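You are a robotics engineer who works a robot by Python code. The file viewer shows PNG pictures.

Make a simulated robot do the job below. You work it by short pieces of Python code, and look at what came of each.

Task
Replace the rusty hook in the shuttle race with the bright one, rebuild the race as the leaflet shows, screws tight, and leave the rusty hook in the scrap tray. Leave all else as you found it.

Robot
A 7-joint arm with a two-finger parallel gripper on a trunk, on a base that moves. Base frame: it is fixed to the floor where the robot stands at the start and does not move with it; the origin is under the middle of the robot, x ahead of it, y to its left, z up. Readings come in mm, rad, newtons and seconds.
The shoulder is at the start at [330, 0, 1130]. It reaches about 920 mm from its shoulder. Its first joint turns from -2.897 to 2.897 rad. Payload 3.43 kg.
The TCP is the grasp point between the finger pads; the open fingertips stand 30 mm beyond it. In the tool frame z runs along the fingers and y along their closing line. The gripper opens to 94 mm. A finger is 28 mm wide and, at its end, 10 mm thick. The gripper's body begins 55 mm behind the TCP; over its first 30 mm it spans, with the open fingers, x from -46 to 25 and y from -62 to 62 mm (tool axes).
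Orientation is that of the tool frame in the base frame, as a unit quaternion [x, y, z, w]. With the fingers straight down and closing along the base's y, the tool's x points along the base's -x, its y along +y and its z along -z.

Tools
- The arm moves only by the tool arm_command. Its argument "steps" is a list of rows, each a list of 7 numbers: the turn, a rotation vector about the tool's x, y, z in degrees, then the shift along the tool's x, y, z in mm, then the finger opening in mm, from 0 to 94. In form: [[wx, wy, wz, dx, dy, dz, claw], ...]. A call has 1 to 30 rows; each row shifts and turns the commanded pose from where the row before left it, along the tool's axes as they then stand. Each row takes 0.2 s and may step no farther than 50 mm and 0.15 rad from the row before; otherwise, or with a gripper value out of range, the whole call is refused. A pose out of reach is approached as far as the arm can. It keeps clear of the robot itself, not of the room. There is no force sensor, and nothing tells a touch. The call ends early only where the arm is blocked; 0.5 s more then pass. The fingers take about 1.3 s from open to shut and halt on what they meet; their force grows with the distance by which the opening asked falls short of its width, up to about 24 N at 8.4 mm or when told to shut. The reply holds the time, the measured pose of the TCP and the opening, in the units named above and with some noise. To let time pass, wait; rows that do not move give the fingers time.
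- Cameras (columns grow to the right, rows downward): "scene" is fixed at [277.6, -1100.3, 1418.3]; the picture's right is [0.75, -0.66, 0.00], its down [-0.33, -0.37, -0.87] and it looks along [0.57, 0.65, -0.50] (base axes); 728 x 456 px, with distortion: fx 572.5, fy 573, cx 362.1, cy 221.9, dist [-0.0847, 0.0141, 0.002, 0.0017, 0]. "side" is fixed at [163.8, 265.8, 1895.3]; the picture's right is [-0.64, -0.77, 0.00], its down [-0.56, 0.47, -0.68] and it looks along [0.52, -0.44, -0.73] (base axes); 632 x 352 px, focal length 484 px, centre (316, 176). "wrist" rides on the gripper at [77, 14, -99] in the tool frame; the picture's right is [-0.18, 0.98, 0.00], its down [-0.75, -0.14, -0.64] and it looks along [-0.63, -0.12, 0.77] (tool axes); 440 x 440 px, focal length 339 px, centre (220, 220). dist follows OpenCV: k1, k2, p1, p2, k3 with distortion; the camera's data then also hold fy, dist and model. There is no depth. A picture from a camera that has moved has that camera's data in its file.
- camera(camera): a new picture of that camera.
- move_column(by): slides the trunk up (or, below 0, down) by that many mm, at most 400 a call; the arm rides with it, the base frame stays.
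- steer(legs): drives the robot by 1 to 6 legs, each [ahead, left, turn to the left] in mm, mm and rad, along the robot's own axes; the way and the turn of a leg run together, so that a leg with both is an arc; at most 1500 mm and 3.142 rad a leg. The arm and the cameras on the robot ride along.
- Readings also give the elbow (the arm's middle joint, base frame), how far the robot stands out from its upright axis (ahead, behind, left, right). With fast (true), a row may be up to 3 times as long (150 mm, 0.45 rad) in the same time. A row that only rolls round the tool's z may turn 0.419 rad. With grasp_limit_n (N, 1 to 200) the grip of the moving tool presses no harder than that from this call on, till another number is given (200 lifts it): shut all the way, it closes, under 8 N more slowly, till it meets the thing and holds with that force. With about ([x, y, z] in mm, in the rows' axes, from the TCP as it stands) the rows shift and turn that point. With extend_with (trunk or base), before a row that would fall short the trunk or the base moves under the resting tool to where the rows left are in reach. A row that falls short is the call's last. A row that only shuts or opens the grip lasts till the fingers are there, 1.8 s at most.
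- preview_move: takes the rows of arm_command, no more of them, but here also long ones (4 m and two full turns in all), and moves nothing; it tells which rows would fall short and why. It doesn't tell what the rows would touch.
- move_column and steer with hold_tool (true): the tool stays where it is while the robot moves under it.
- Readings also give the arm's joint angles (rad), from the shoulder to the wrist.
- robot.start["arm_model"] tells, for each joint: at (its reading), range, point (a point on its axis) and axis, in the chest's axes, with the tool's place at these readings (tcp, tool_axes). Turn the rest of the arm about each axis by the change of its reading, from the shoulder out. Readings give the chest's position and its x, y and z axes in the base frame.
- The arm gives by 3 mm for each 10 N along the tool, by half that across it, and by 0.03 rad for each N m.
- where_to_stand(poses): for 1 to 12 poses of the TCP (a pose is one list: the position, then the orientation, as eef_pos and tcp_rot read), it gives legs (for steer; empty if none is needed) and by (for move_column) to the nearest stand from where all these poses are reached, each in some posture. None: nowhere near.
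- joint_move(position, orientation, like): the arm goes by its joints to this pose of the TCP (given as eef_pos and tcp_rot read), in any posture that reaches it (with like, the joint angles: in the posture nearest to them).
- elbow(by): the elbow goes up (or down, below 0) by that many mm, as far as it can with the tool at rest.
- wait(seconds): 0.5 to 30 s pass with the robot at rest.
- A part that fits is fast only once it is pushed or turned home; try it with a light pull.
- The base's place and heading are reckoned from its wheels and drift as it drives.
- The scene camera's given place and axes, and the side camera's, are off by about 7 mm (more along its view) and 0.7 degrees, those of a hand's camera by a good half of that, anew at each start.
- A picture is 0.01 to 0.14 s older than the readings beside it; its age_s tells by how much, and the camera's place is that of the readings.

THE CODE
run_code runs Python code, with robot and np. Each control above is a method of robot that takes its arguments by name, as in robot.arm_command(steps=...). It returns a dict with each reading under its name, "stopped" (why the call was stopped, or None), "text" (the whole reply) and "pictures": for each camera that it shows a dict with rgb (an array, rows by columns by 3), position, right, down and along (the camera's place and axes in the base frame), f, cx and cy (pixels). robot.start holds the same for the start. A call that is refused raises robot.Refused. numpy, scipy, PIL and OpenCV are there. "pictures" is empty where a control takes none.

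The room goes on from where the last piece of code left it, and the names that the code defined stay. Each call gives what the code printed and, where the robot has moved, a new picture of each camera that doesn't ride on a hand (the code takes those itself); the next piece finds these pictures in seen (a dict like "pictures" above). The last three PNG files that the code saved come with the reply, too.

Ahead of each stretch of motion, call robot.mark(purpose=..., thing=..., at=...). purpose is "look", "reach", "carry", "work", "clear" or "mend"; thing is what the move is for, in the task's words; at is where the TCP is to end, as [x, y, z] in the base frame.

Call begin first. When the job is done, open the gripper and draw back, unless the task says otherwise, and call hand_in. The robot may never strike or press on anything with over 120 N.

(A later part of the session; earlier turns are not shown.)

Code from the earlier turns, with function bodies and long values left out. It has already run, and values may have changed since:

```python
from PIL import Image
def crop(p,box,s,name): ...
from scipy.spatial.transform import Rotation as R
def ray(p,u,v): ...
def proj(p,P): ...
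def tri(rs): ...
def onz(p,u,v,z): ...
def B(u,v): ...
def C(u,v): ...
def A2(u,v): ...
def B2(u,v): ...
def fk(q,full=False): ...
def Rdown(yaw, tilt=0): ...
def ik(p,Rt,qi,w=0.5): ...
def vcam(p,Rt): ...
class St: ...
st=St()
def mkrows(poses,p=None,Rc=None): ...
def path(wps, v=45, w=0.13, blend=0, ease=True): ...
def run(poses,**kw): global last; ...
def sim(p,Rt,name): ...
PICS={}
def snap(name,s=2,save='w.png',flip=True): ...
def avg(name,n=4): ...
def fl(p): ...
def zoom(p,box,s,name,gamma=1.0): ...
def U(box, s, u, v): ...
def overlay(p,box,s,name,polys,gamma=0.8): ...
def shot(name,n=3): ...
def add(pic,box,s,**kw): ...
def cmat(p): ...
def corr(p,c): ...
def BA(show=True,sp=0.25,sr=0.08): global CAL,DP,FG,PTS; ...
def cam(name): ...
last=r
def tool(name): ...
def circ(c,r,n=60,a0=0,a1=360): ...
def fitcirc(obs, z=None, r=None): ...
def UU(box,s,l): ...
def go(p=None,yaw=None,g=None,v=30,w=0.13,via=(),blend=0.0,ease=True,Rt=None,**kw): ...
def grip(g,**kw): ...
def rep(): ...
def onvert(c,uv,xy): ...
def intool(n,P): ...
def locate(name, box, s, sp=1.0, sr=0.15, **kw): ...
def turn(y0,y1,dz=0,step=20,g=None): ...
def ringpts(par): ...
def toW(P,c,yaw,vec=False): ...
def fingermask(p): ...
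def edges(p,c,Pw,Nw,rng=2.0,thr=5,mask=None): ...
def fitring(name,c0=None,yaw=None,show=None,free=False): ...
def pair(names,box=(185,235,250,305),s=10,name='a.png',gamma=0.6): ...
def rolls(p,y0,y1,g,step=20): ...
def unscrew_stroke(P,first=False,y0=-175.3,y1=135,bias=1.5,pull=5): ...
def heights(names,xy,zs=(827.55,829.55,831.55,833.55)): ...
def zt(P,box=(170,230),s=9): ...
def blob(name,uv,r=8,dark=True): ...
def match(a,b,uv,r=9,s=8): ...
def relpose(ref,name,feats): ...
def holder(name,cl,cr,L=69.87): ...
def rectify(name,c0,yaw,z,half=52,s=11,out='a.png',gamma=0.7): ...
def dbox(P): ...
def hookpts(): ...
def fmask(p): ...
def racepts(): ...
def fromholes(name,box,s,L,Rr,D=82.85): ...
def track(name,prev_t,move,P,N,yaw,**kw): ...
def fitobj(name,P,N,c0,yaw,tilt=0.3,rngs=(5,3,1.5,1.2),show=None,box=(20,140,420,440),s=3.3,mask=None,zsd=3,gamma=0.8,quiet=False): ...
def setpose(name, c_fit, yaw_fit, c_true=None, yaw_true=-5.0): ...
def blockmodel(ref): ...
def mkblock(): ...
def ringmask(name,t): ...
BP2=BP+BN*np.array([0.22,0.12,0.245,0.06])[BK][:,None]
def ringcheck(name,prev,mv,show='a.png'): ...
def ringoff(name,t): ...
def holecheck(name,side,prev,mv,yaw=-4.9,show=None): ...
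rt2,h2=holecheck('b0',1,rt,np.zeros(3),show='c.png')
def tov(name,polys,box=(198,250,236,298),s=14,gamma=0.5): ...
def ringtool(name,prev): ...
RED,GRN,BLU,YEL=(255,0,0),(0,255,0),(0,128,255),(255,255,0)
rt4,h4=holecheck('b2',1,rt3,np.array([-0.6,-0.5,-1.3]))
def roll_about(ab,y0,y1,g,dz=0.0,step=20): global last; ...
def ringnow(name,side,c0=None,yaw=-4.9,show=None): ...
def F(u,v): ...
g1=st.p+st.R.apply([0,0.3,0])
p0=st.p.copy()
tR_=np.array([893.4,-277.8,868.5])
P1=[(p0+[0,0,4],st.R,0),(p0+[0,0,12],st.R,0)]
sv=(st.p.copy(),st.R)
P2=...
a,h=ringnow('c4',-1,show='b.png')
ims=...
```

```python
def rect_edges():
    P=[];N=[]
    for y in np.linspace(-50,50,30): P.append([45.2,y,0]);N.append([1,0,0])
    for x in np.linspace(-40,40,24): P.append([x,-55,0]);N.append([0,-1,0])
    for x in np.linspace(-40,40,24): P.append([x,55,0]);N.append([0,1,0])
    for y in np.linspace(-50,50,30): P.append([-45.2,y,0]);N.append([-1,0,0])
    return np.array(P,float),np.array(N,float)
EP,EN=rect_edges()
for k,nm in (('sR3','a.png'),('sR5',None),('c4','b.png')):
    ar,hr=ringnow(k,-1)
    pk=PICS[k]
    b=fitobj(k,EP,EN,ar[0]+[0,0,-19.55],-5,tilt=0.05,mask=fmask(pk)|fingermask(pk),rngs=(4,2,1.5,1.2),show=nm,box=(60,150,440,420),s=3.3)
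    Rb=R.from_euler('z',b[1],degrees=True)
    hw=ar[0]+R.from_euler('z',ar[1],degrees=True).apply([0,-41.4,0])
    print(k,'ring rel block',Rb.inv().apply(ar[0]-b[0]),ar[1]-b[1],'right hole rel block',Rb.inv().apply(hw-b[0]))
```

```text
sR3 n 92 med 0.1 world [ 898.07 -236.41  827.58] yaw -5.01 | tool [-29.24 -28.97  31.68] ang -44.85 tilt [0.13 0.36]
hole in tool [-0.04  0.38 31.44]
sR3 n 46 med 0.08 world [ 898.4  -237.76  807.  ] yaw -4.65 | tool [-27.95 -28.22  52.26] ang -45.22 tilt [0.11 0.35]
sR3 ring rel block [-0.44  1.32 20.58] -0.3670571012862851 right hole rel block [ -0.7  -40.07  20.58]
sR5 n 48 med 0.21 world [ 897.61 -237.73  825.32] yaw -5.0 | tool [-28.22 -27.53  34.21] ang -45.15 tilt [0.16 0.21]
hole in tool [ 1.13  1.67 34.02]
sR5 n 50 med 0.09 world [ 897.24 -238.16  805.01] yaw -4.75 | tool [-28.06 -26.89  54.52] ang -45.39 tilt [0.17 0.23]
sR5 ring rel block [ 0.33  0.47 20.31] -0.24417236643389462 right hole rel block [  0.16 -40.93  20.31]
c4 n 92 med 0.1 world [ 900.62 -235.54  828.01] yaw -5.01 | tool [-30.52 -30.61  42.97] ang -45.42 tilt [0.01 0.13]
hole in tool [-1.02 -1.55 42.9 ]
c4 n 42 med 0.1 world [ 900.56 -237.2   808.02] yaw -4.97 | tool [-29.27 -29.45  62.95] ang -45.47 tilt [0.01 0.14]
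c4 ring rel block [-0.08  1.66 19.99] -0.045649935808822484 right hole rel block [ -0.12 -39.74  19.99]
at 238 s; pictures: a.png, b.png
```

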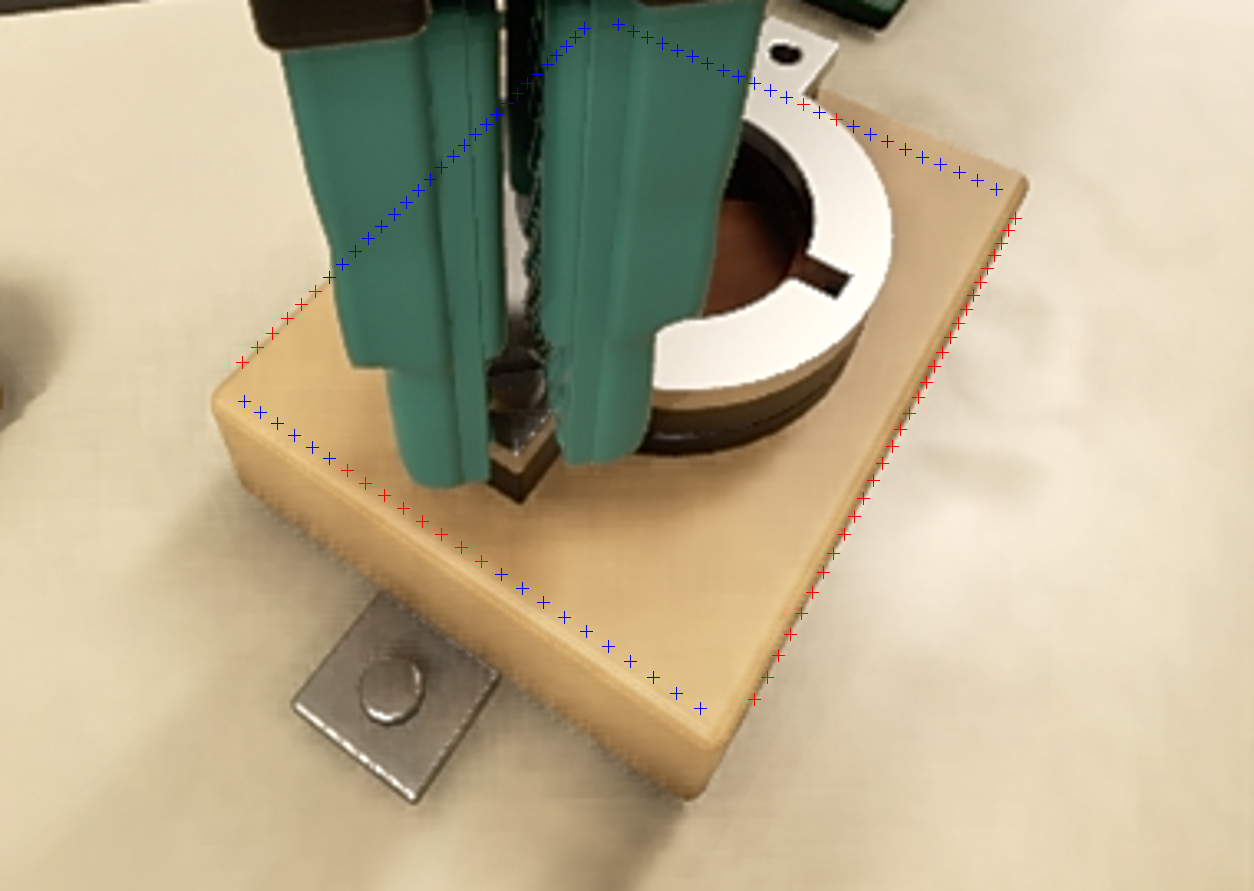

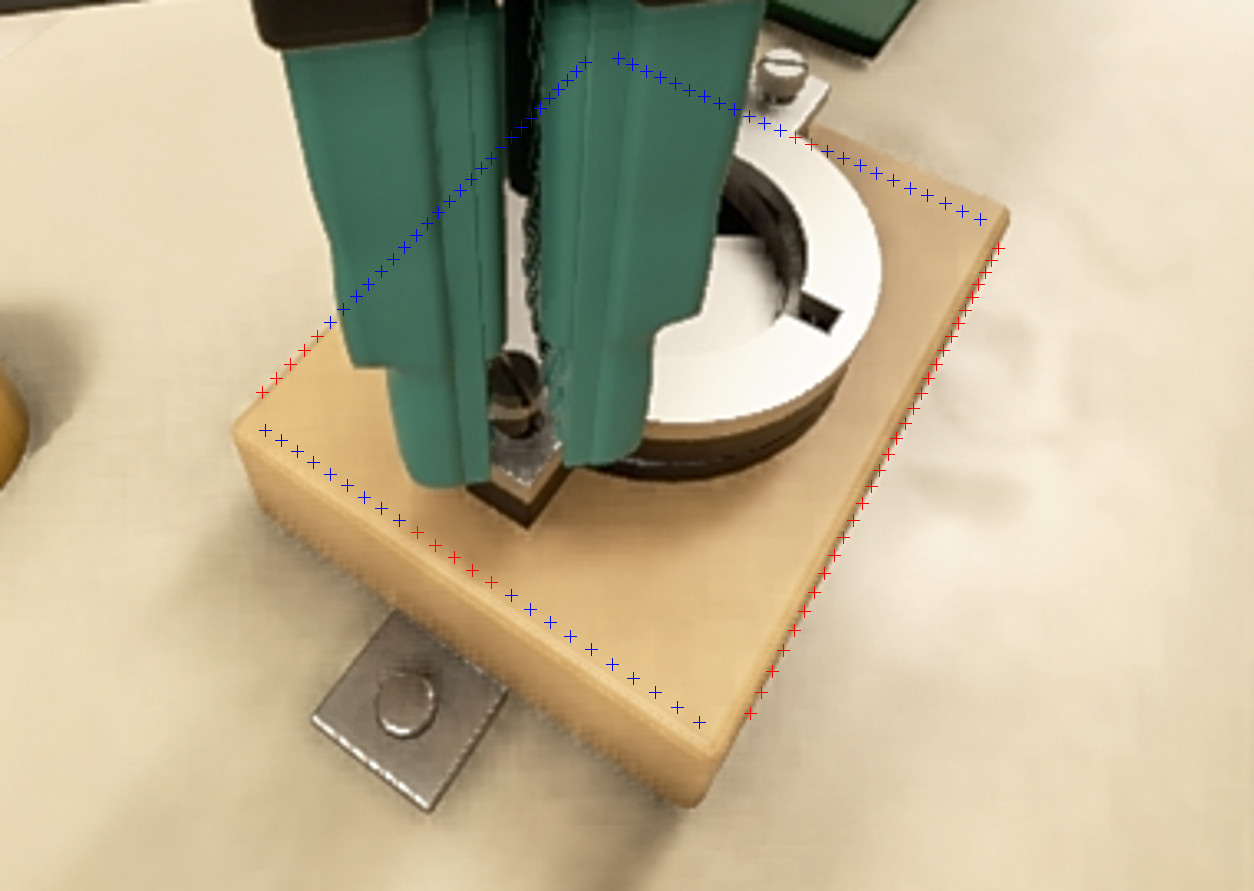

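```python
p0=st.p.copy()
p1=p0+st.R.apply([-1.67,-1.5,0.6]);p2=p0+st.R.apply([-1.67,-1.5,2.6])
run([(p1,st.R,0),(p2,st.R,0)])
p=shot('c5');a,h5_=ringnow('c5',-1)
ims=[tov(n,[(circ(hh+[0.08,-0.07,0],2.8),RED)]) for n,hh in (('b2',h4),('c4',h),('c5',h5_))]
Image.fromarray(np.hstack(ims)).save('a.png')
pair(['b2','c4','c5'],box=(198,250,236,298),s=14,gamma=0.5,name='b.png')
```

```text
t 238.7 pos [894.0, -276.5, 867.6] err [ 0.52 -0.94  1.7 ] roterr [ 0.06 -0.15 -0.41] grip 7.8 q [-1.175, 0.974, 1.391, 1.724, -0.988, -1.805, -2.686] stopped None
c5 n 100 med 0.1 world [ 899.04 -237.34  828.04] yaw -4.95 | tool [-28.69 -28.81  40.26] ang -45.52 tilt [0.02 0.03]
hole in tool [ 0.85  0.2  40.24]
at 239 s; pictures: scene, side, a.png, b.png
```

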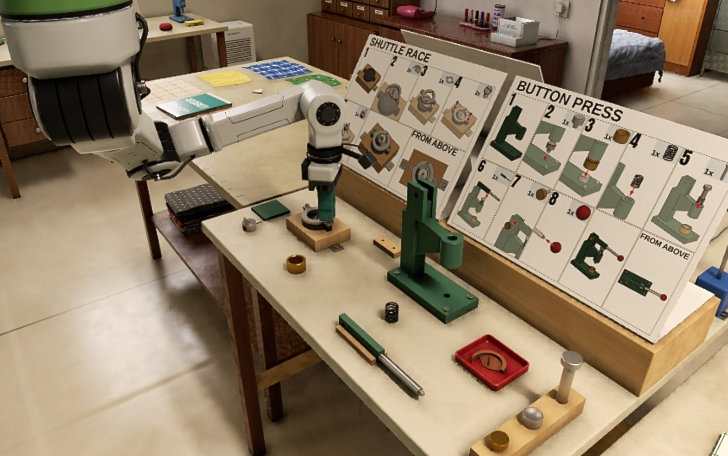

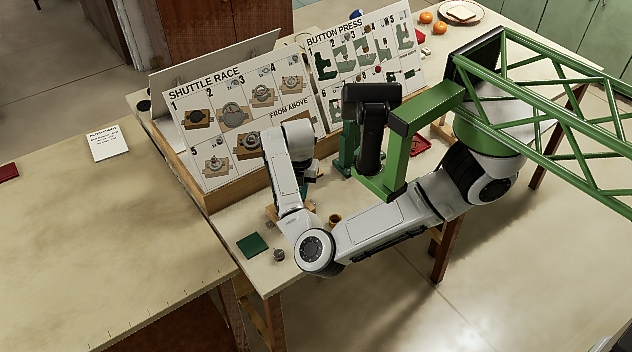

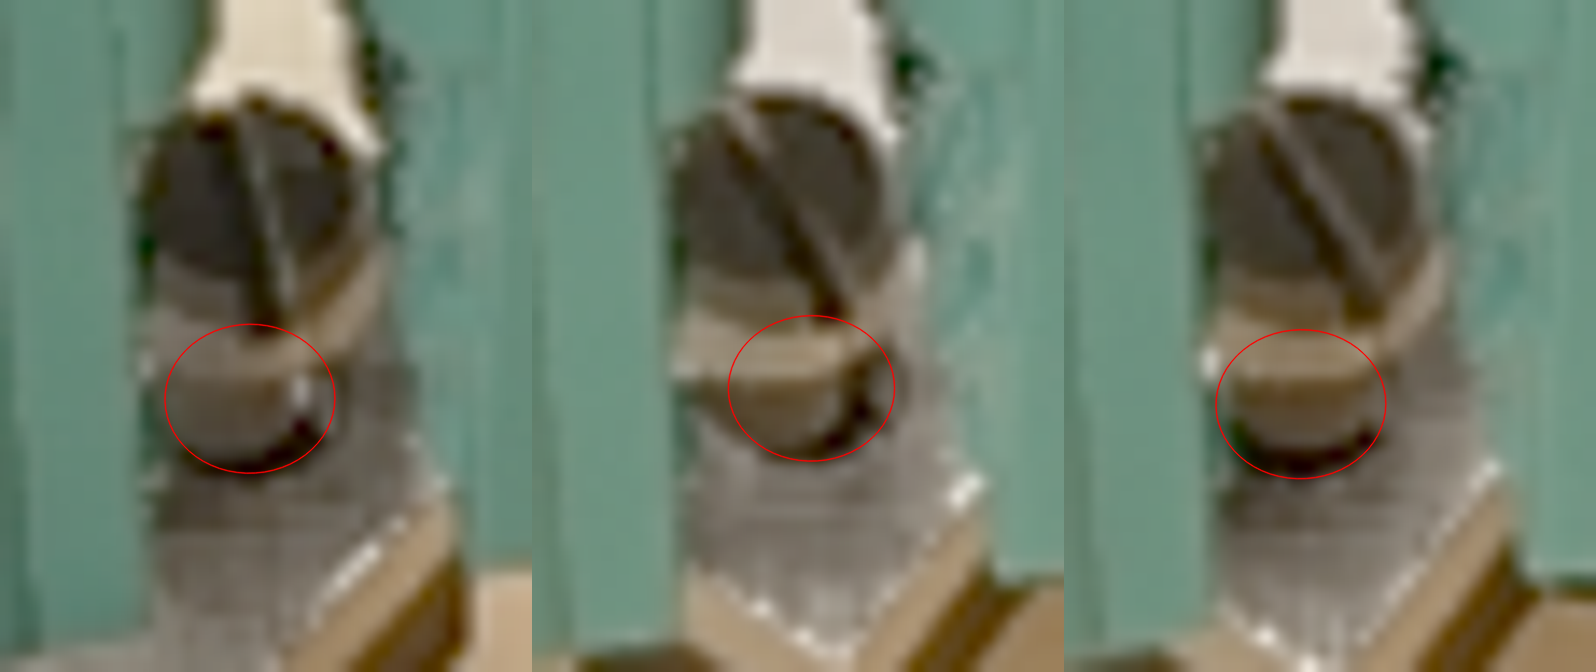

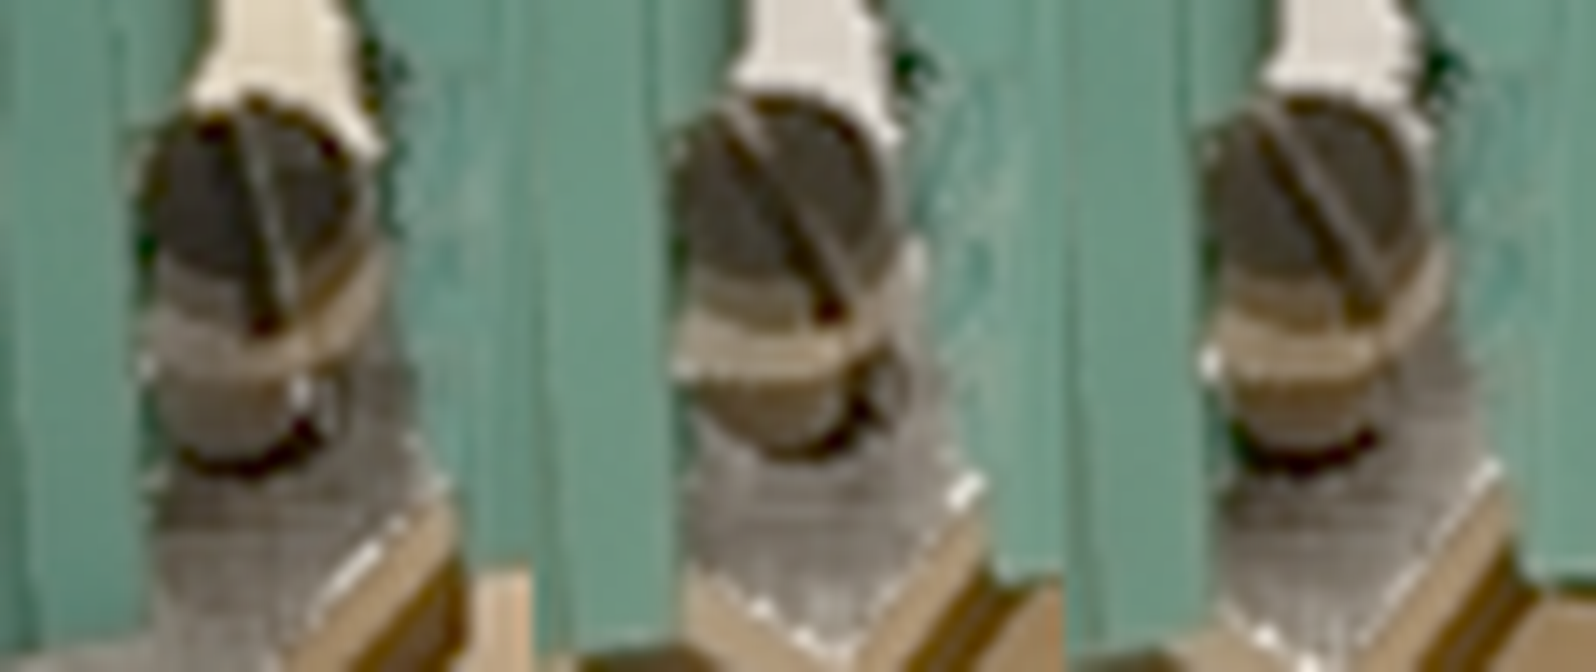

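```python
p0=st.p.copy()
p1=p0+st.R.apply([0.15,0.05,1.5]); p2=p0+st.R.apply([0.15,0.05,5.5])
run([(p1,st.R,0),(p2,st.R,0)])
p=shot('c6');a,h6_=ringnow('c6',-1)
pair(['b3','c5','c6'],box=(198,250,236,298),s=14,gamma=0.5,name='b.png')
print(st.p)
```

```text
t 239.4 pos [891.9, -276.2, 863.1] err [-1.63 -0.5   2.7 ] roterr [-0.05 -0.1  -0.57] grip 7.8 q [-1.18, 0.976, 1.407, 1.719, -0.988, -1.789, -2.686] stopped None
c6 n 95 med 0.1 world [ 900.05 -235.56  828.92] yaw -5.25 | tool [-28.26 -29.11  35.14] ang -45.34 tilt [-0.01  0.16]
hole in tool [ 1.19 -0.01 35.06]
[ 893.53 -275.7   860.4 ]
at 239 s; pictures: scene, side, b.png
```

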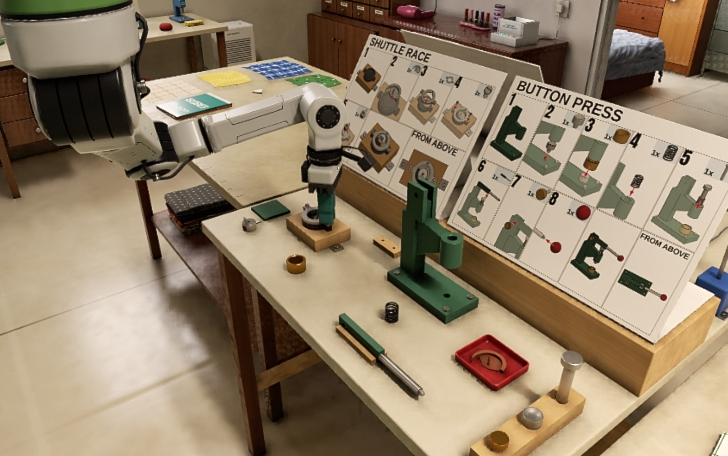

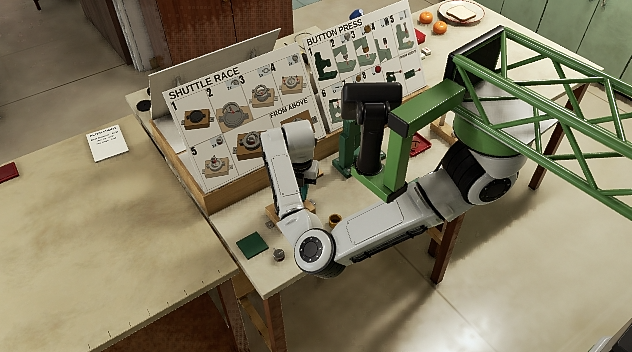

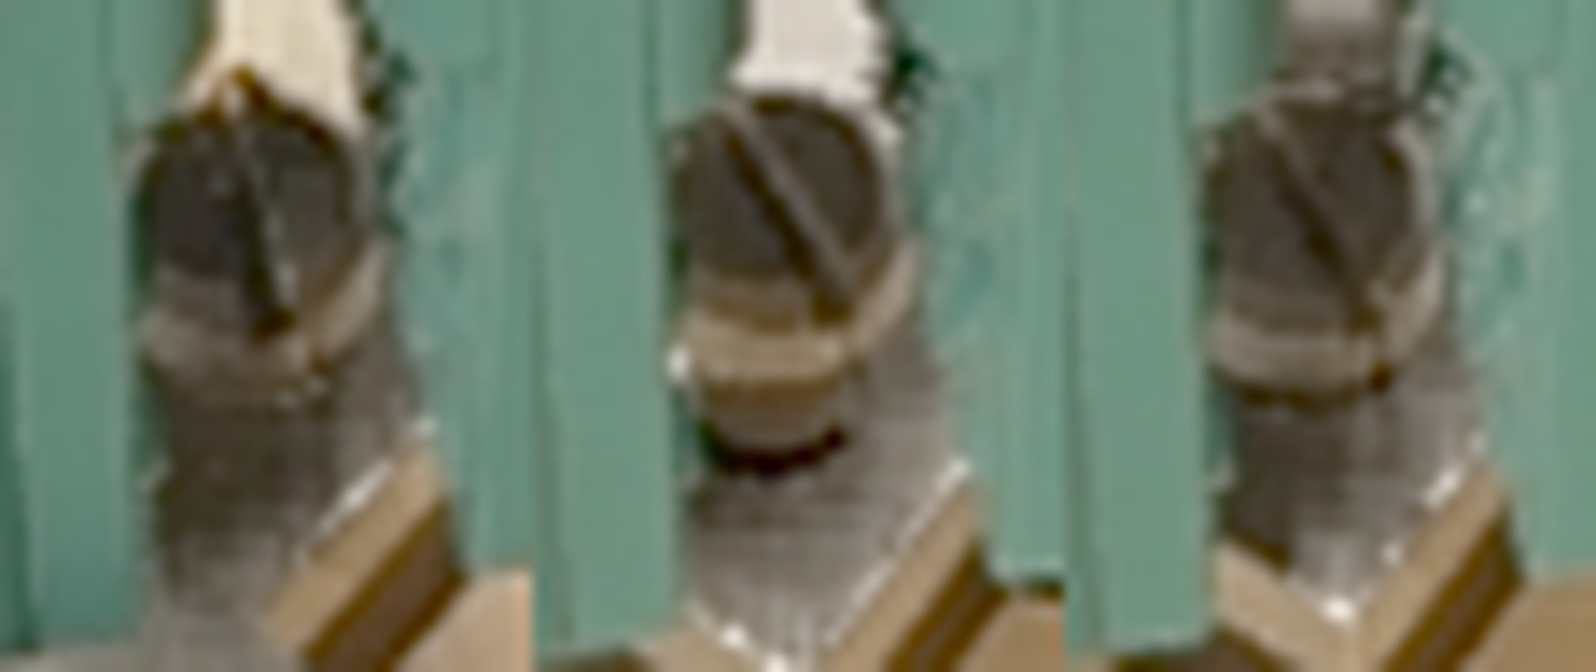

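```python
robot.mark(purpose='work',thing='right screw',at=[893.8,-276.5,858.9])
roll_about(np.array([1.0,0.0,0]),130,-185,0,dz=1.5)
shot('c7');a7,h7_=ringnow('c7',-1)
run([(st.p+[0,0,3.8],st.R,0)])
shot('c8');a8,h8_=ringnow('c8',-1,c0=a7[0],show='a.png')
pair(['c6','c7','c8'],box=(198,250,236,298),s=14,gamma=0.5,name='b.png')
print(st.p)
```

```text
t 243.4 pos [893.0, -277.1, 862.2] err [-0.18 -0.72  3.3 ] roterr [-0.24 -0.22 -0.16] grip 7.8 q [-1.112, 1.449, 1.876, 1.686, -1.407, -1.278, 2.611] stopped None
c7 n 150 med 0.21 world [ 898.49 -235.64  828.25] yaw -4.89 | tool [  1.05 -41.59  34.42] ang -0.2 tilt [-0.32 -0.08]
hole in tool [ 1.19 -0.19 34.48]
t 243.8 pos [893.1, -277.1, 862.2] err [-0.08 -0.72 -0.5 ] roterr [-0.12 -0.11 -0.16] grip 7.8 q [-1.108, 1.449, 1.876, 1.684, -1.41, -1.283, 2.615] stopped None
c8 n 151 med 0.2 world [ 899.86 -235.14  827.96] yaw -4.93 | tool [  0.92 -41.59  34.51] ang -0.35 tilt [-0.03 -0.16]
hole in tool [ 1.17 -0.19 34.63]
[ 893.18 -276.38  862.7 ]
at 244 s; pictures: scene, side, a.png, b.png
```

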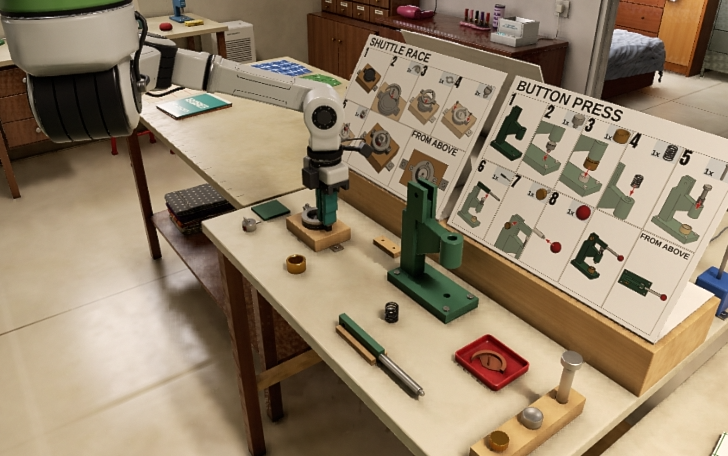

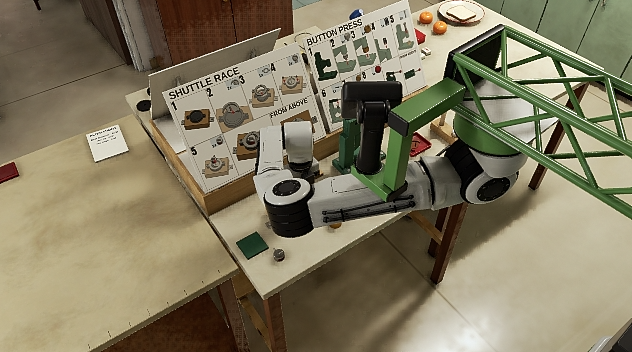

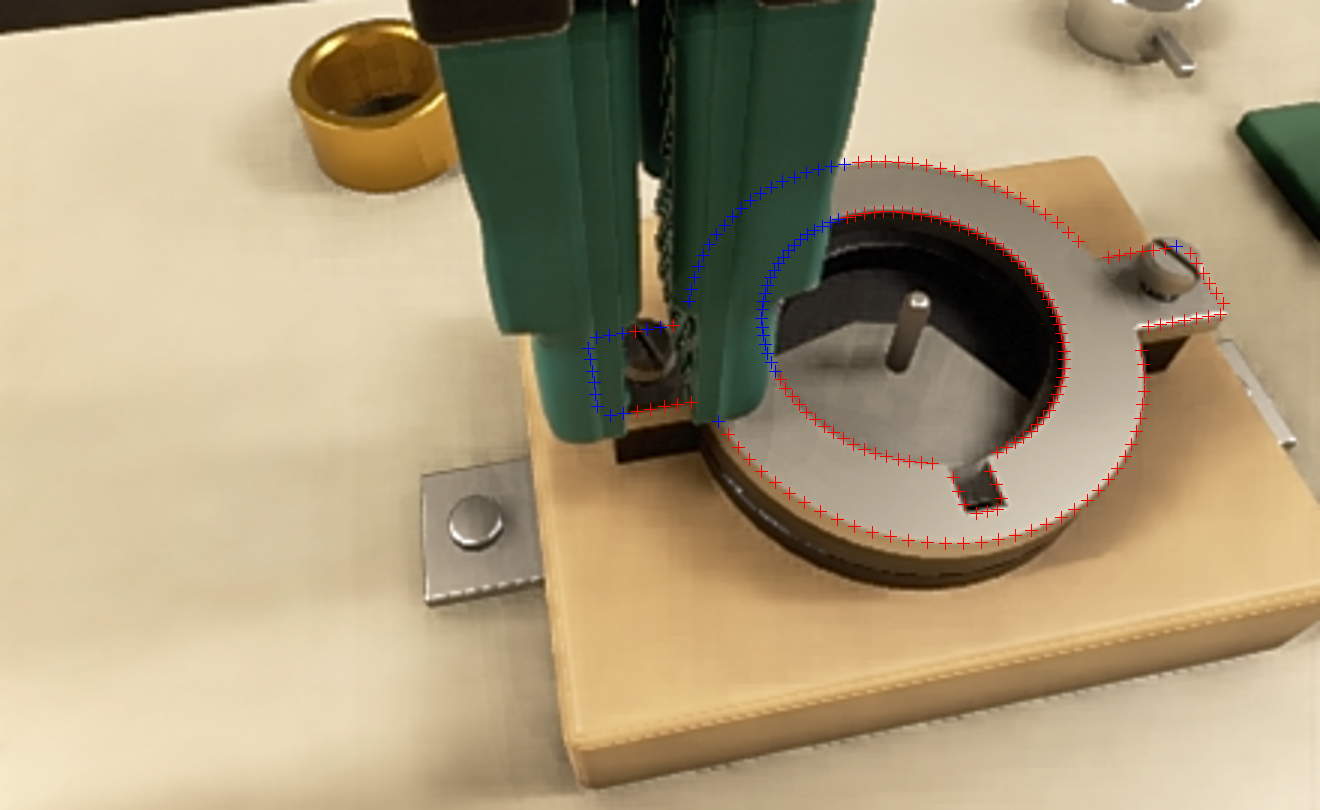

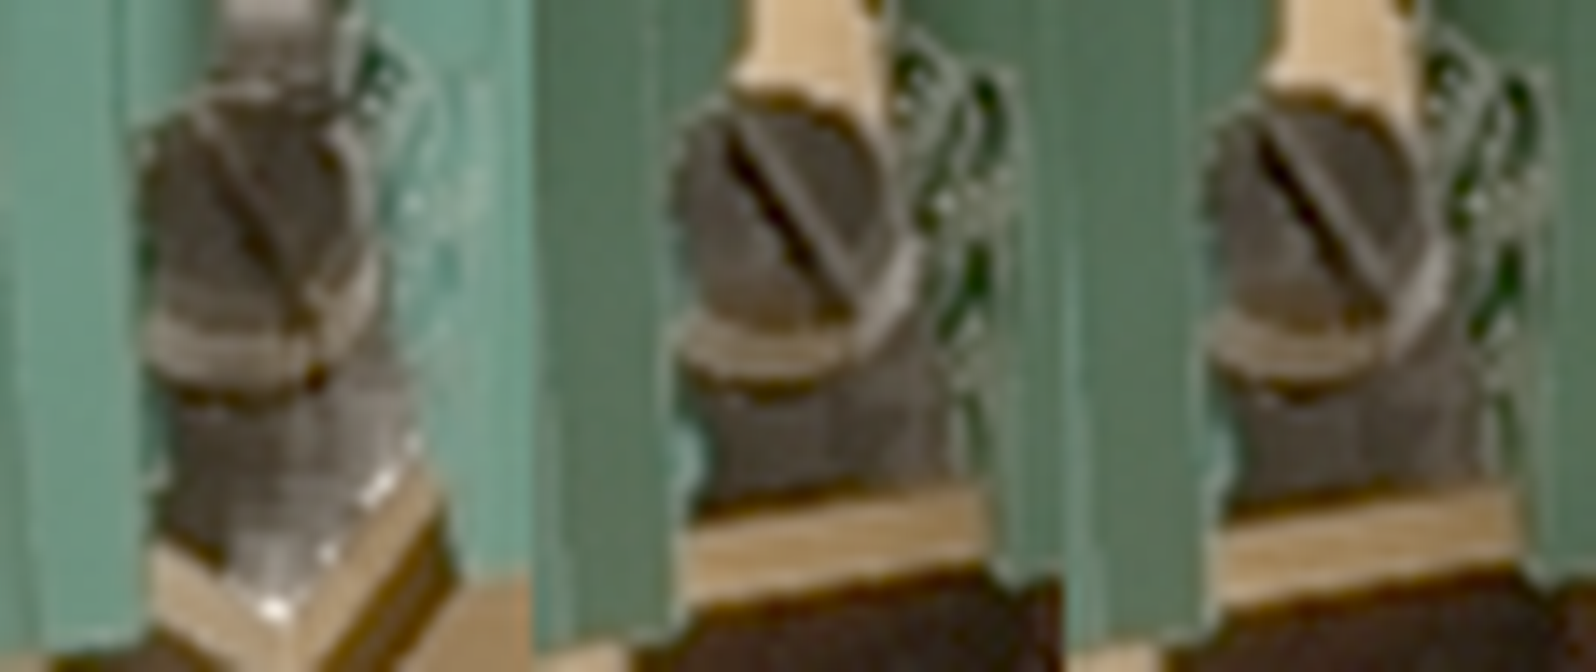

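```python
def stroke(xy,z,y0,y1,name,first=False):
    p=np.array([xy[0],xy[1],z])
    P=[(st.p.copy(),st.R,15)]
    if np.linalg.norm(p-st.p)>0.01: P.append((p,st.R,15))
    yc=y1
    run(P+rolls(p,yc,y0,15)+[(p,Rdown(y0),0)])
    shot(name+'a')
    run(rolls(p,y0,y1,0))
    shot(name+'b')
SRin=(894.1,-277.1)
robot.mark(purpose='work',thing='right screw',at=[894.1,-277.1,858.8])
stroke(SRin,858.9,130,-185,'d1')
a,h=ringnow('d1a',-1);a,h=ringnow('d1b',-1)
pair(['c8','d1a','d1b'],box=(198,245,236,298),s=14,gamma=0.5,name='b.png')
```

```text
t 248.9 pos [893.1, -278.4, 860.2] err [-1.  -1.3  1.3] roterr [-0.15 -0.06 -0.05] grip 7.8 q [-1.178, 0.981, 1.419, 1.712, -0.995, -1.773, -2.7] stopped None
t 252.7 pos [895.7, -278.9, 858.6] err [ 1.6 -1.8 -0.3] roterr [-0.01 -0.23 -0.39] grip 7.8 q [-1.1, 1.463, 1.888, 1.682, -1.419, -1.267, 2.613] stopped None
d1a n 91 med 0.11 world [ 899.76 -235.7   828.17] yaw -5.18 | tool [-29.65 -29.4   31.83] ang -44.79 tilt [-0.11  0.07]
hole in tool [-0.48 -0.02 31.86]
d1b n 148 med 0.2 world [ 899.17 -234.87  827.61] yaw -5.02 | tool [ -0.72 -41.61  31.84] ang -0.43 tilt [-0.2   0.14]
hole in tool [-0.41 -0.22 31.73]
at 253 s; pictures: scene, side, b.png
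```

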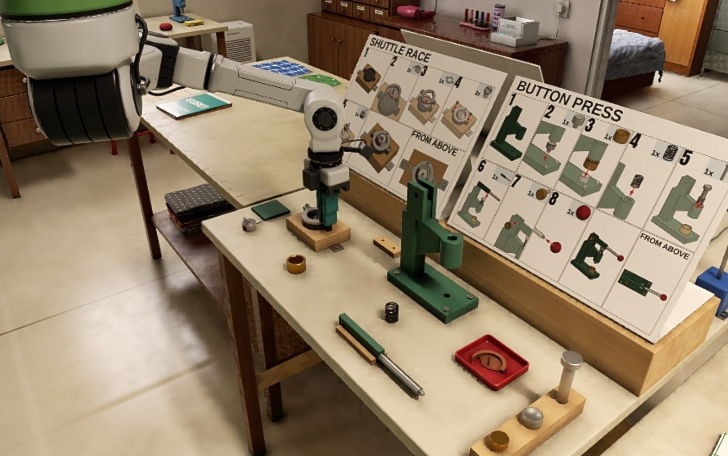

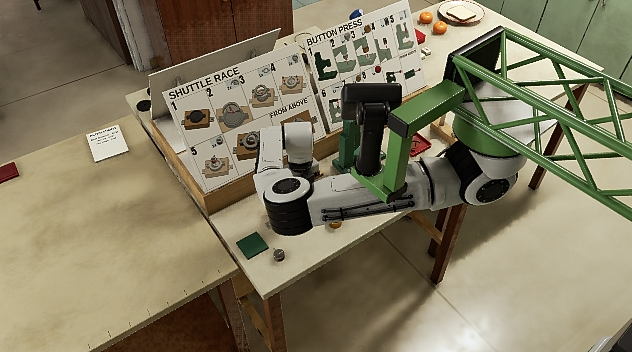

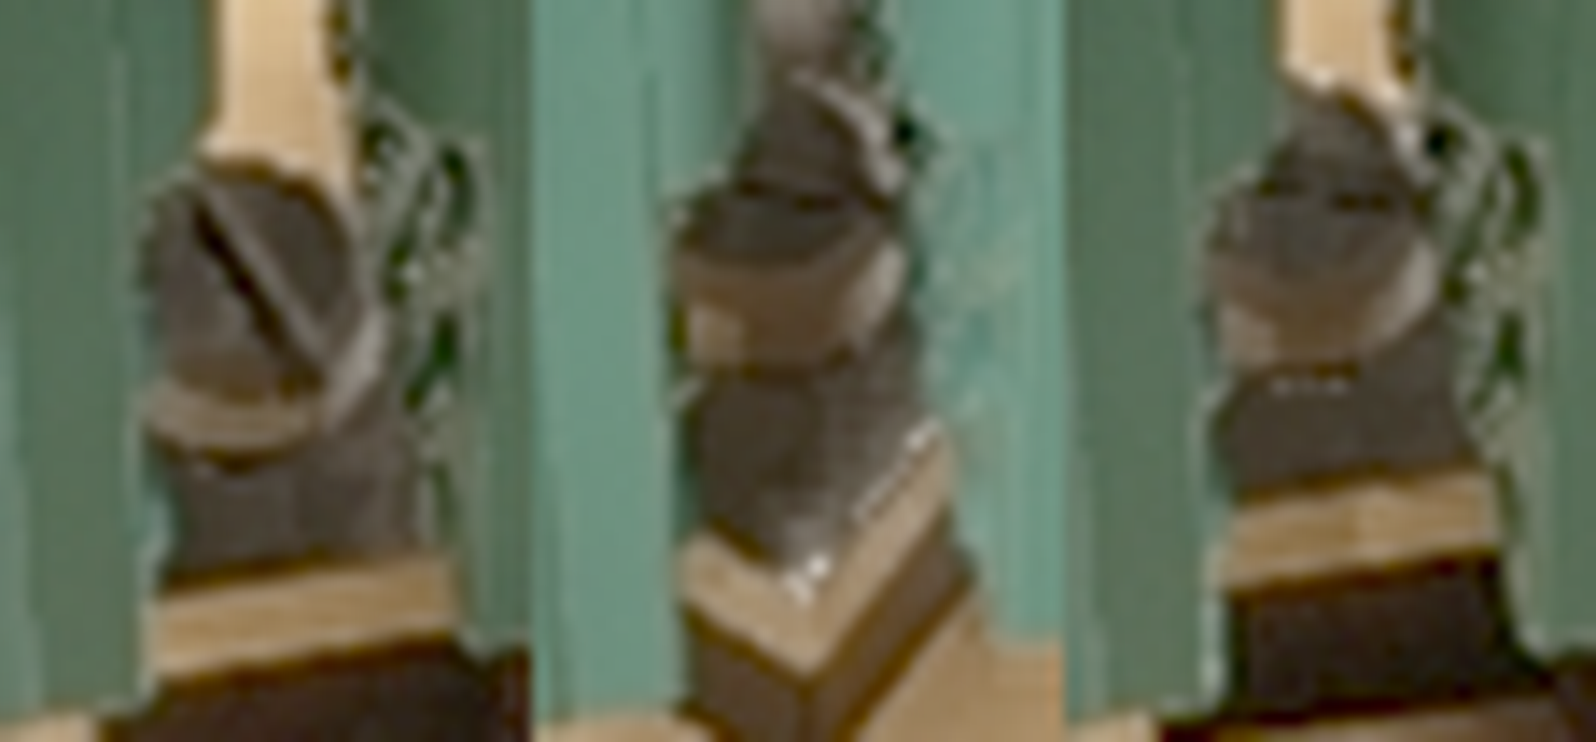

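```python
for i in (2,3):
    stroke(SRin,860.1,130,-185,'d%d'%i)
    a,h=ringnow('d%da'%i,-1);a,h=ringnow('d%db'%i,-1)
pair(['d2a','d2b','d3a','d3b'],box=(198,245,236,298),s=10,gamma=0.5,name='b.png')
```

```text
t 258.1 pos [893.8, -278.2, 861.9] err [-0.3 -1.1  1.8] roterr [-0.1   0.05 -0.31] grip 8.0 q [-1.176, 0.995, 1.426, 1.714, -1.009, -1.768, -2.702] stopped None
t 261.9 pos [894.1, -277.3, 861.0] err [ 0.  -0.2  0.9] roterr [ 0.33 -0.36 -0.5 ] grip 8.0 q [-1.105, 1.449, 1.876, 1.686, -1.4, -1.283, 2.615] stopped None
d2a n 92 med 0.1 world [ 900.6  -236.37  828.43] yaw -5.2 | tool [-29.45 -29.2   33.9 ] ang -45.2 tilt [-0.1   0.09]
hole in tool [-0.07 -0.02 33.91]
d2b n 146 med 0.2 world [ 899.11 -236.03  827.46] yaw -5.25 | tool [ -0.39 -41.53  33.88] ang -0.44 tilt [-0.28  0.35]
hole in tool [-0.07 -0.14 33.63]
t 266.8 pos [894.1, -276.9, 861.1] err [0.  0.2 1. ] roterr [-0.   -0.   -0.05] grip 7.9 q [-1.173, 0.929, 1.363, 1.723, -0.942, -1.826, -2.665] stopped None
t 270.6 pos [894.1, -277.2, 860.5] err [ 0.  -0.1  0.4] roterr [ 0.01  0.23 -0.62] grip 8.0 q [-1.107, 1.445, 1.868, 1.679, -1.41, -1.297, 2.623] stopped None
d3a n 92 med 0.1 world [ 898.49 -234.8   827.58] yaw -5.14 | tool [-28.93 -29.37  33.48] ang -44.99 tilt [0.08 0.1 ]
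hole in tool [ 0.34 -0.09 33.39]
d3b n 148 med 0.2 world [ 898.91 -235.2   827.8 ] yaw -4.9 | tool [ -0.1  -41.58  33.1 ] ang -0.66 tilt [0.19 0.07]
hole in tool [ 0.38 -0.19 33.05]
at 271 s; pictures: scene, side, b.png
```

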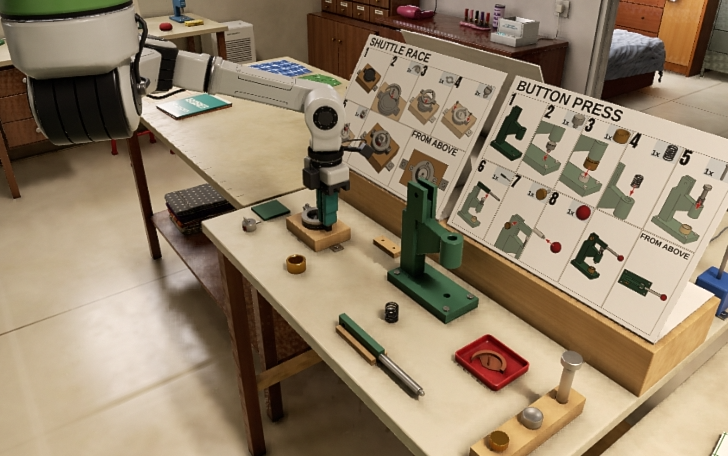

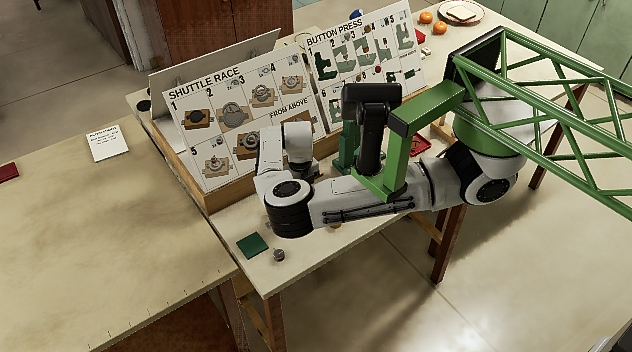

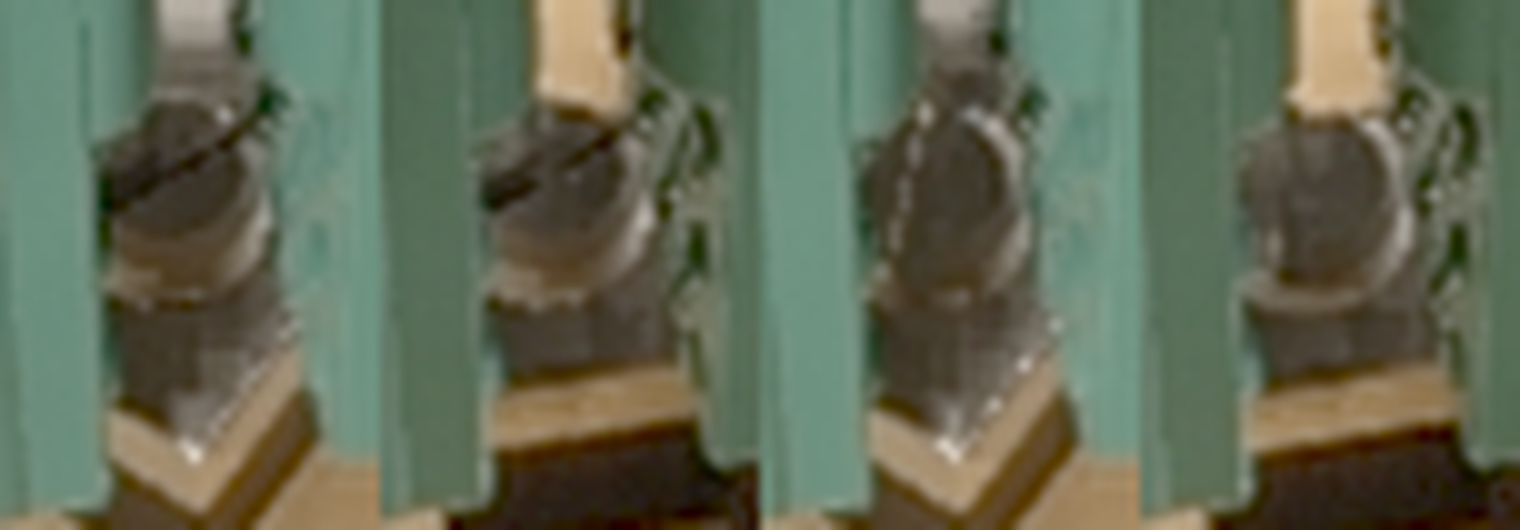

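```python
stroke(SRin,859.3,130,-185,'d4')
a,h=ringnow('d4a',-1);a,h=ringnow('d4b',-1)
pair(['d3b','d4a','d4b','sR3'],box=(198,245,236,298),s=10,gamma=0.5,name='b.png')
```

```text
t 276.0 pos [894.6, -277.5, 860.6] err [ 0.5 -0.4  1.3] roterr [-0.   -0.   -0.16] grip 7.7 q [-1.173, 0.944, 1.379, 1.717, -0.958, -1.812, -2.67] stopped None
t 279.9 pos [893.8, -278.4, 860.7] err [-0.3 -1.3  1.4] roterr [ 0.32 -0.47 -0.5 ] grip 7.6 q [-1.103, 1.454, 1.876, 1.688, -1.403, -1.283, 2.609] stopped None
d4a n 93 med 0.1 world [ 899.33 -236.04  828.64] yaw -5.14 | tool [-29.94 -29.29  32.96] ang -45.32 tilt [-0.    0.09]
hole in tool [-0.5  -0.19 32.92]
d4b n 147 med 0.21 world [ 899.27 -236.22  828.09] yaw -5.12 | tool [ -0.85 -41.64  33.07] ang -0.53 tilt [-0.3   0.39]
hole in tool [-0.47 -0.24 32.79]
at 280 s; pictures: scene, side, b.png
```

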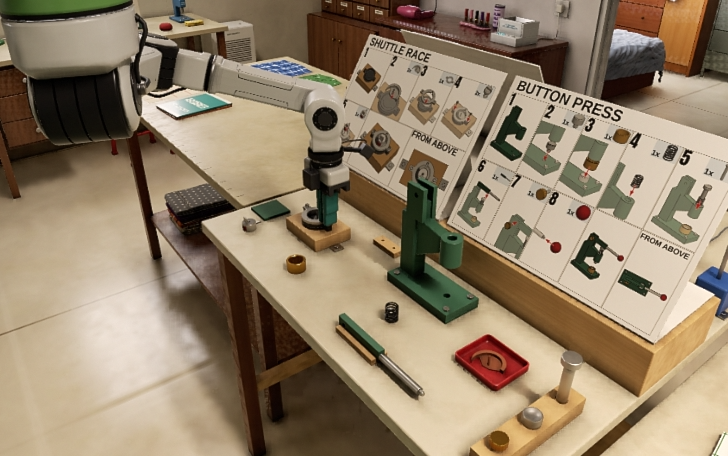

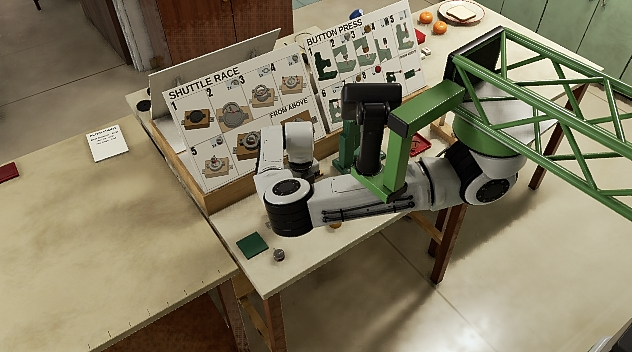

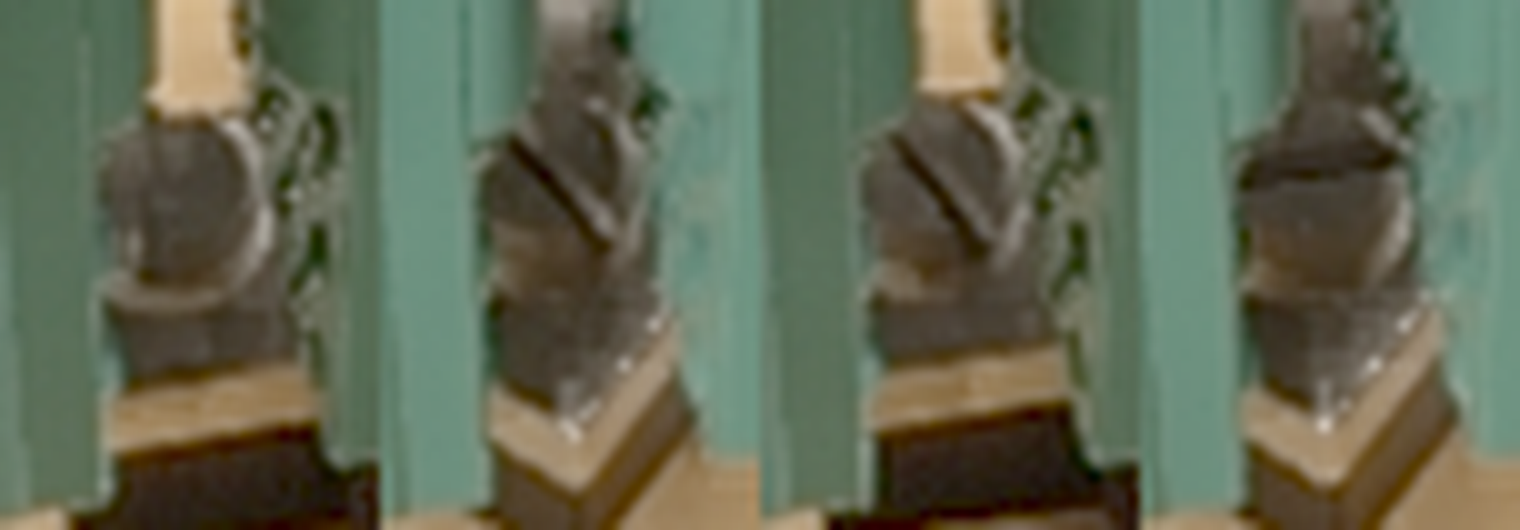

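```python
stroke(SRin,858.7,130,-185,'d5')
a,h=ringnow('d5a',-1);a,h=ringnow('d5b',-1)
pair(['d4b','d5a','d5b','sR2'],box=(198,245,236,298),s=10,gamma=0.5,name='b.png')
```

```text
t 285.4 pos [893.7, -278.3, 860.3] err [-0.4 -1.2  1.6] roterr [ 0.06 -0.15 -0.05] grip 7.6 q [-1.176, 0.955, 1.393, 1.716, -0.969, -1.798, -2.681] stopped None
t 289.8 pos [893.7, -278.3, 860.4] err [-0.4 -1.2  1.7] roterr [ 0.11 -0.   -0.5 ] grip 7.8 q [-1.103, 1.454, 1.876, 1.681, -1.414, -1.286, 2.616] stopped None
d5a n 89 med 0.11 world [ 900.11 -234.4   828.7 ] yaw -4.81 | tool [-29.78 -29.6   32.21] ang -45.3 tilt [-0.06  0.17]
hole in tool [-0.35 -0.48 32.14]
d5b n 147 med 0.2 world [ 898.27 -235.72  828.55] yaw -5.03 | tool [ -0.49 -41.61  32.44] ang -0.46 tilt [0.13 0.04]
hole in tool [-0.16 -0.21 32.41]
at 290 s; pictures: scene, side, b.png
```

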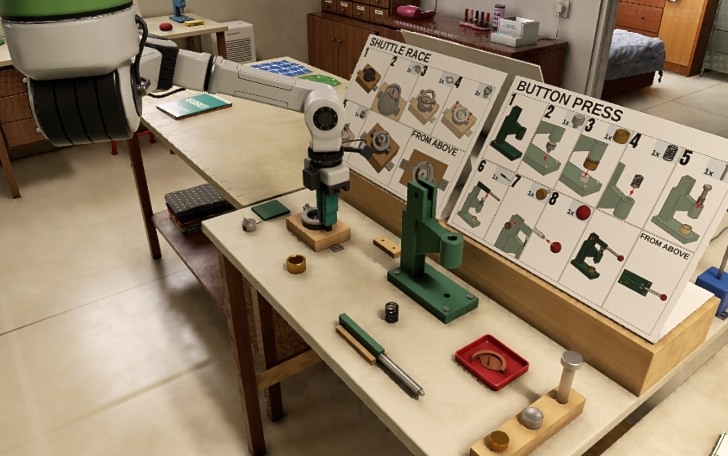

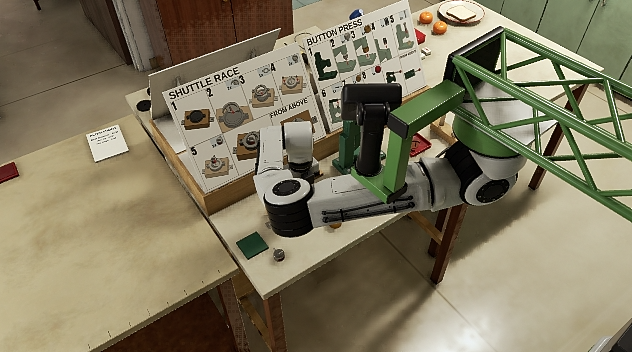

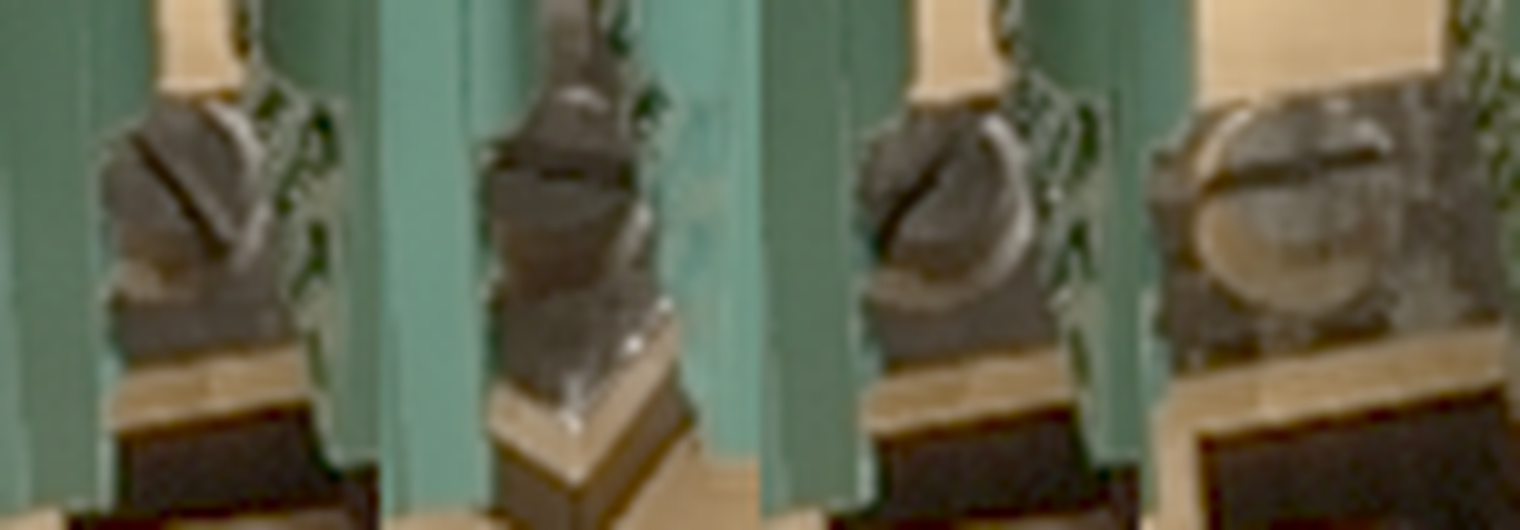

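```python
stroke(SRin,858.7,-95,-185,'d6')
a,h=ringnow('d6a',-1);a,h=ringnow('d6b',-1)
pair(['d5b','d6a','d6b','sR2'],box=(198,245,236,298),s=10,gamma=0.5,name='b.png')
```

```text
t 293.0 pos [894.4, -277.8, 861.5] err [ 0.3 -0.7  2.8] roterr [ 0.16 -0.01 -0.43] grip 7.6 q [-1.131, 1.37, 1.792, 1.684, -1.339, -1.379, 1.066] stopped None
t 294.6 pos [893.6, -277.7, 860.2] err [-0.5 -0.6  1.5] roterr [ 0.11 -0.   -0.27] grip 7.6 q [-1.103, 1.45, 1.876, 1.679, -1.41, -1.285, 2.613] stopped None
d6a n 142 med 0.21 world [ 898.89 -236.64  828.89] yaw -4.97 | tool [40.06  0.01 33.1 ] ang 89.45 tilt [-0.16  0.03]
hole in tool [-1.33  0.4  33.01]
d6b n 148 med 0.21 world [ 899.69 -235.86  828.61] yaw -5.18 | tool [ -0.08 -41.61  33.52] ang -0.12 tilt [-0.06  0.03]
hole in tool [ 0.   -0.21 33.49]
at 295 s; pictures: scene, side, b.png
```

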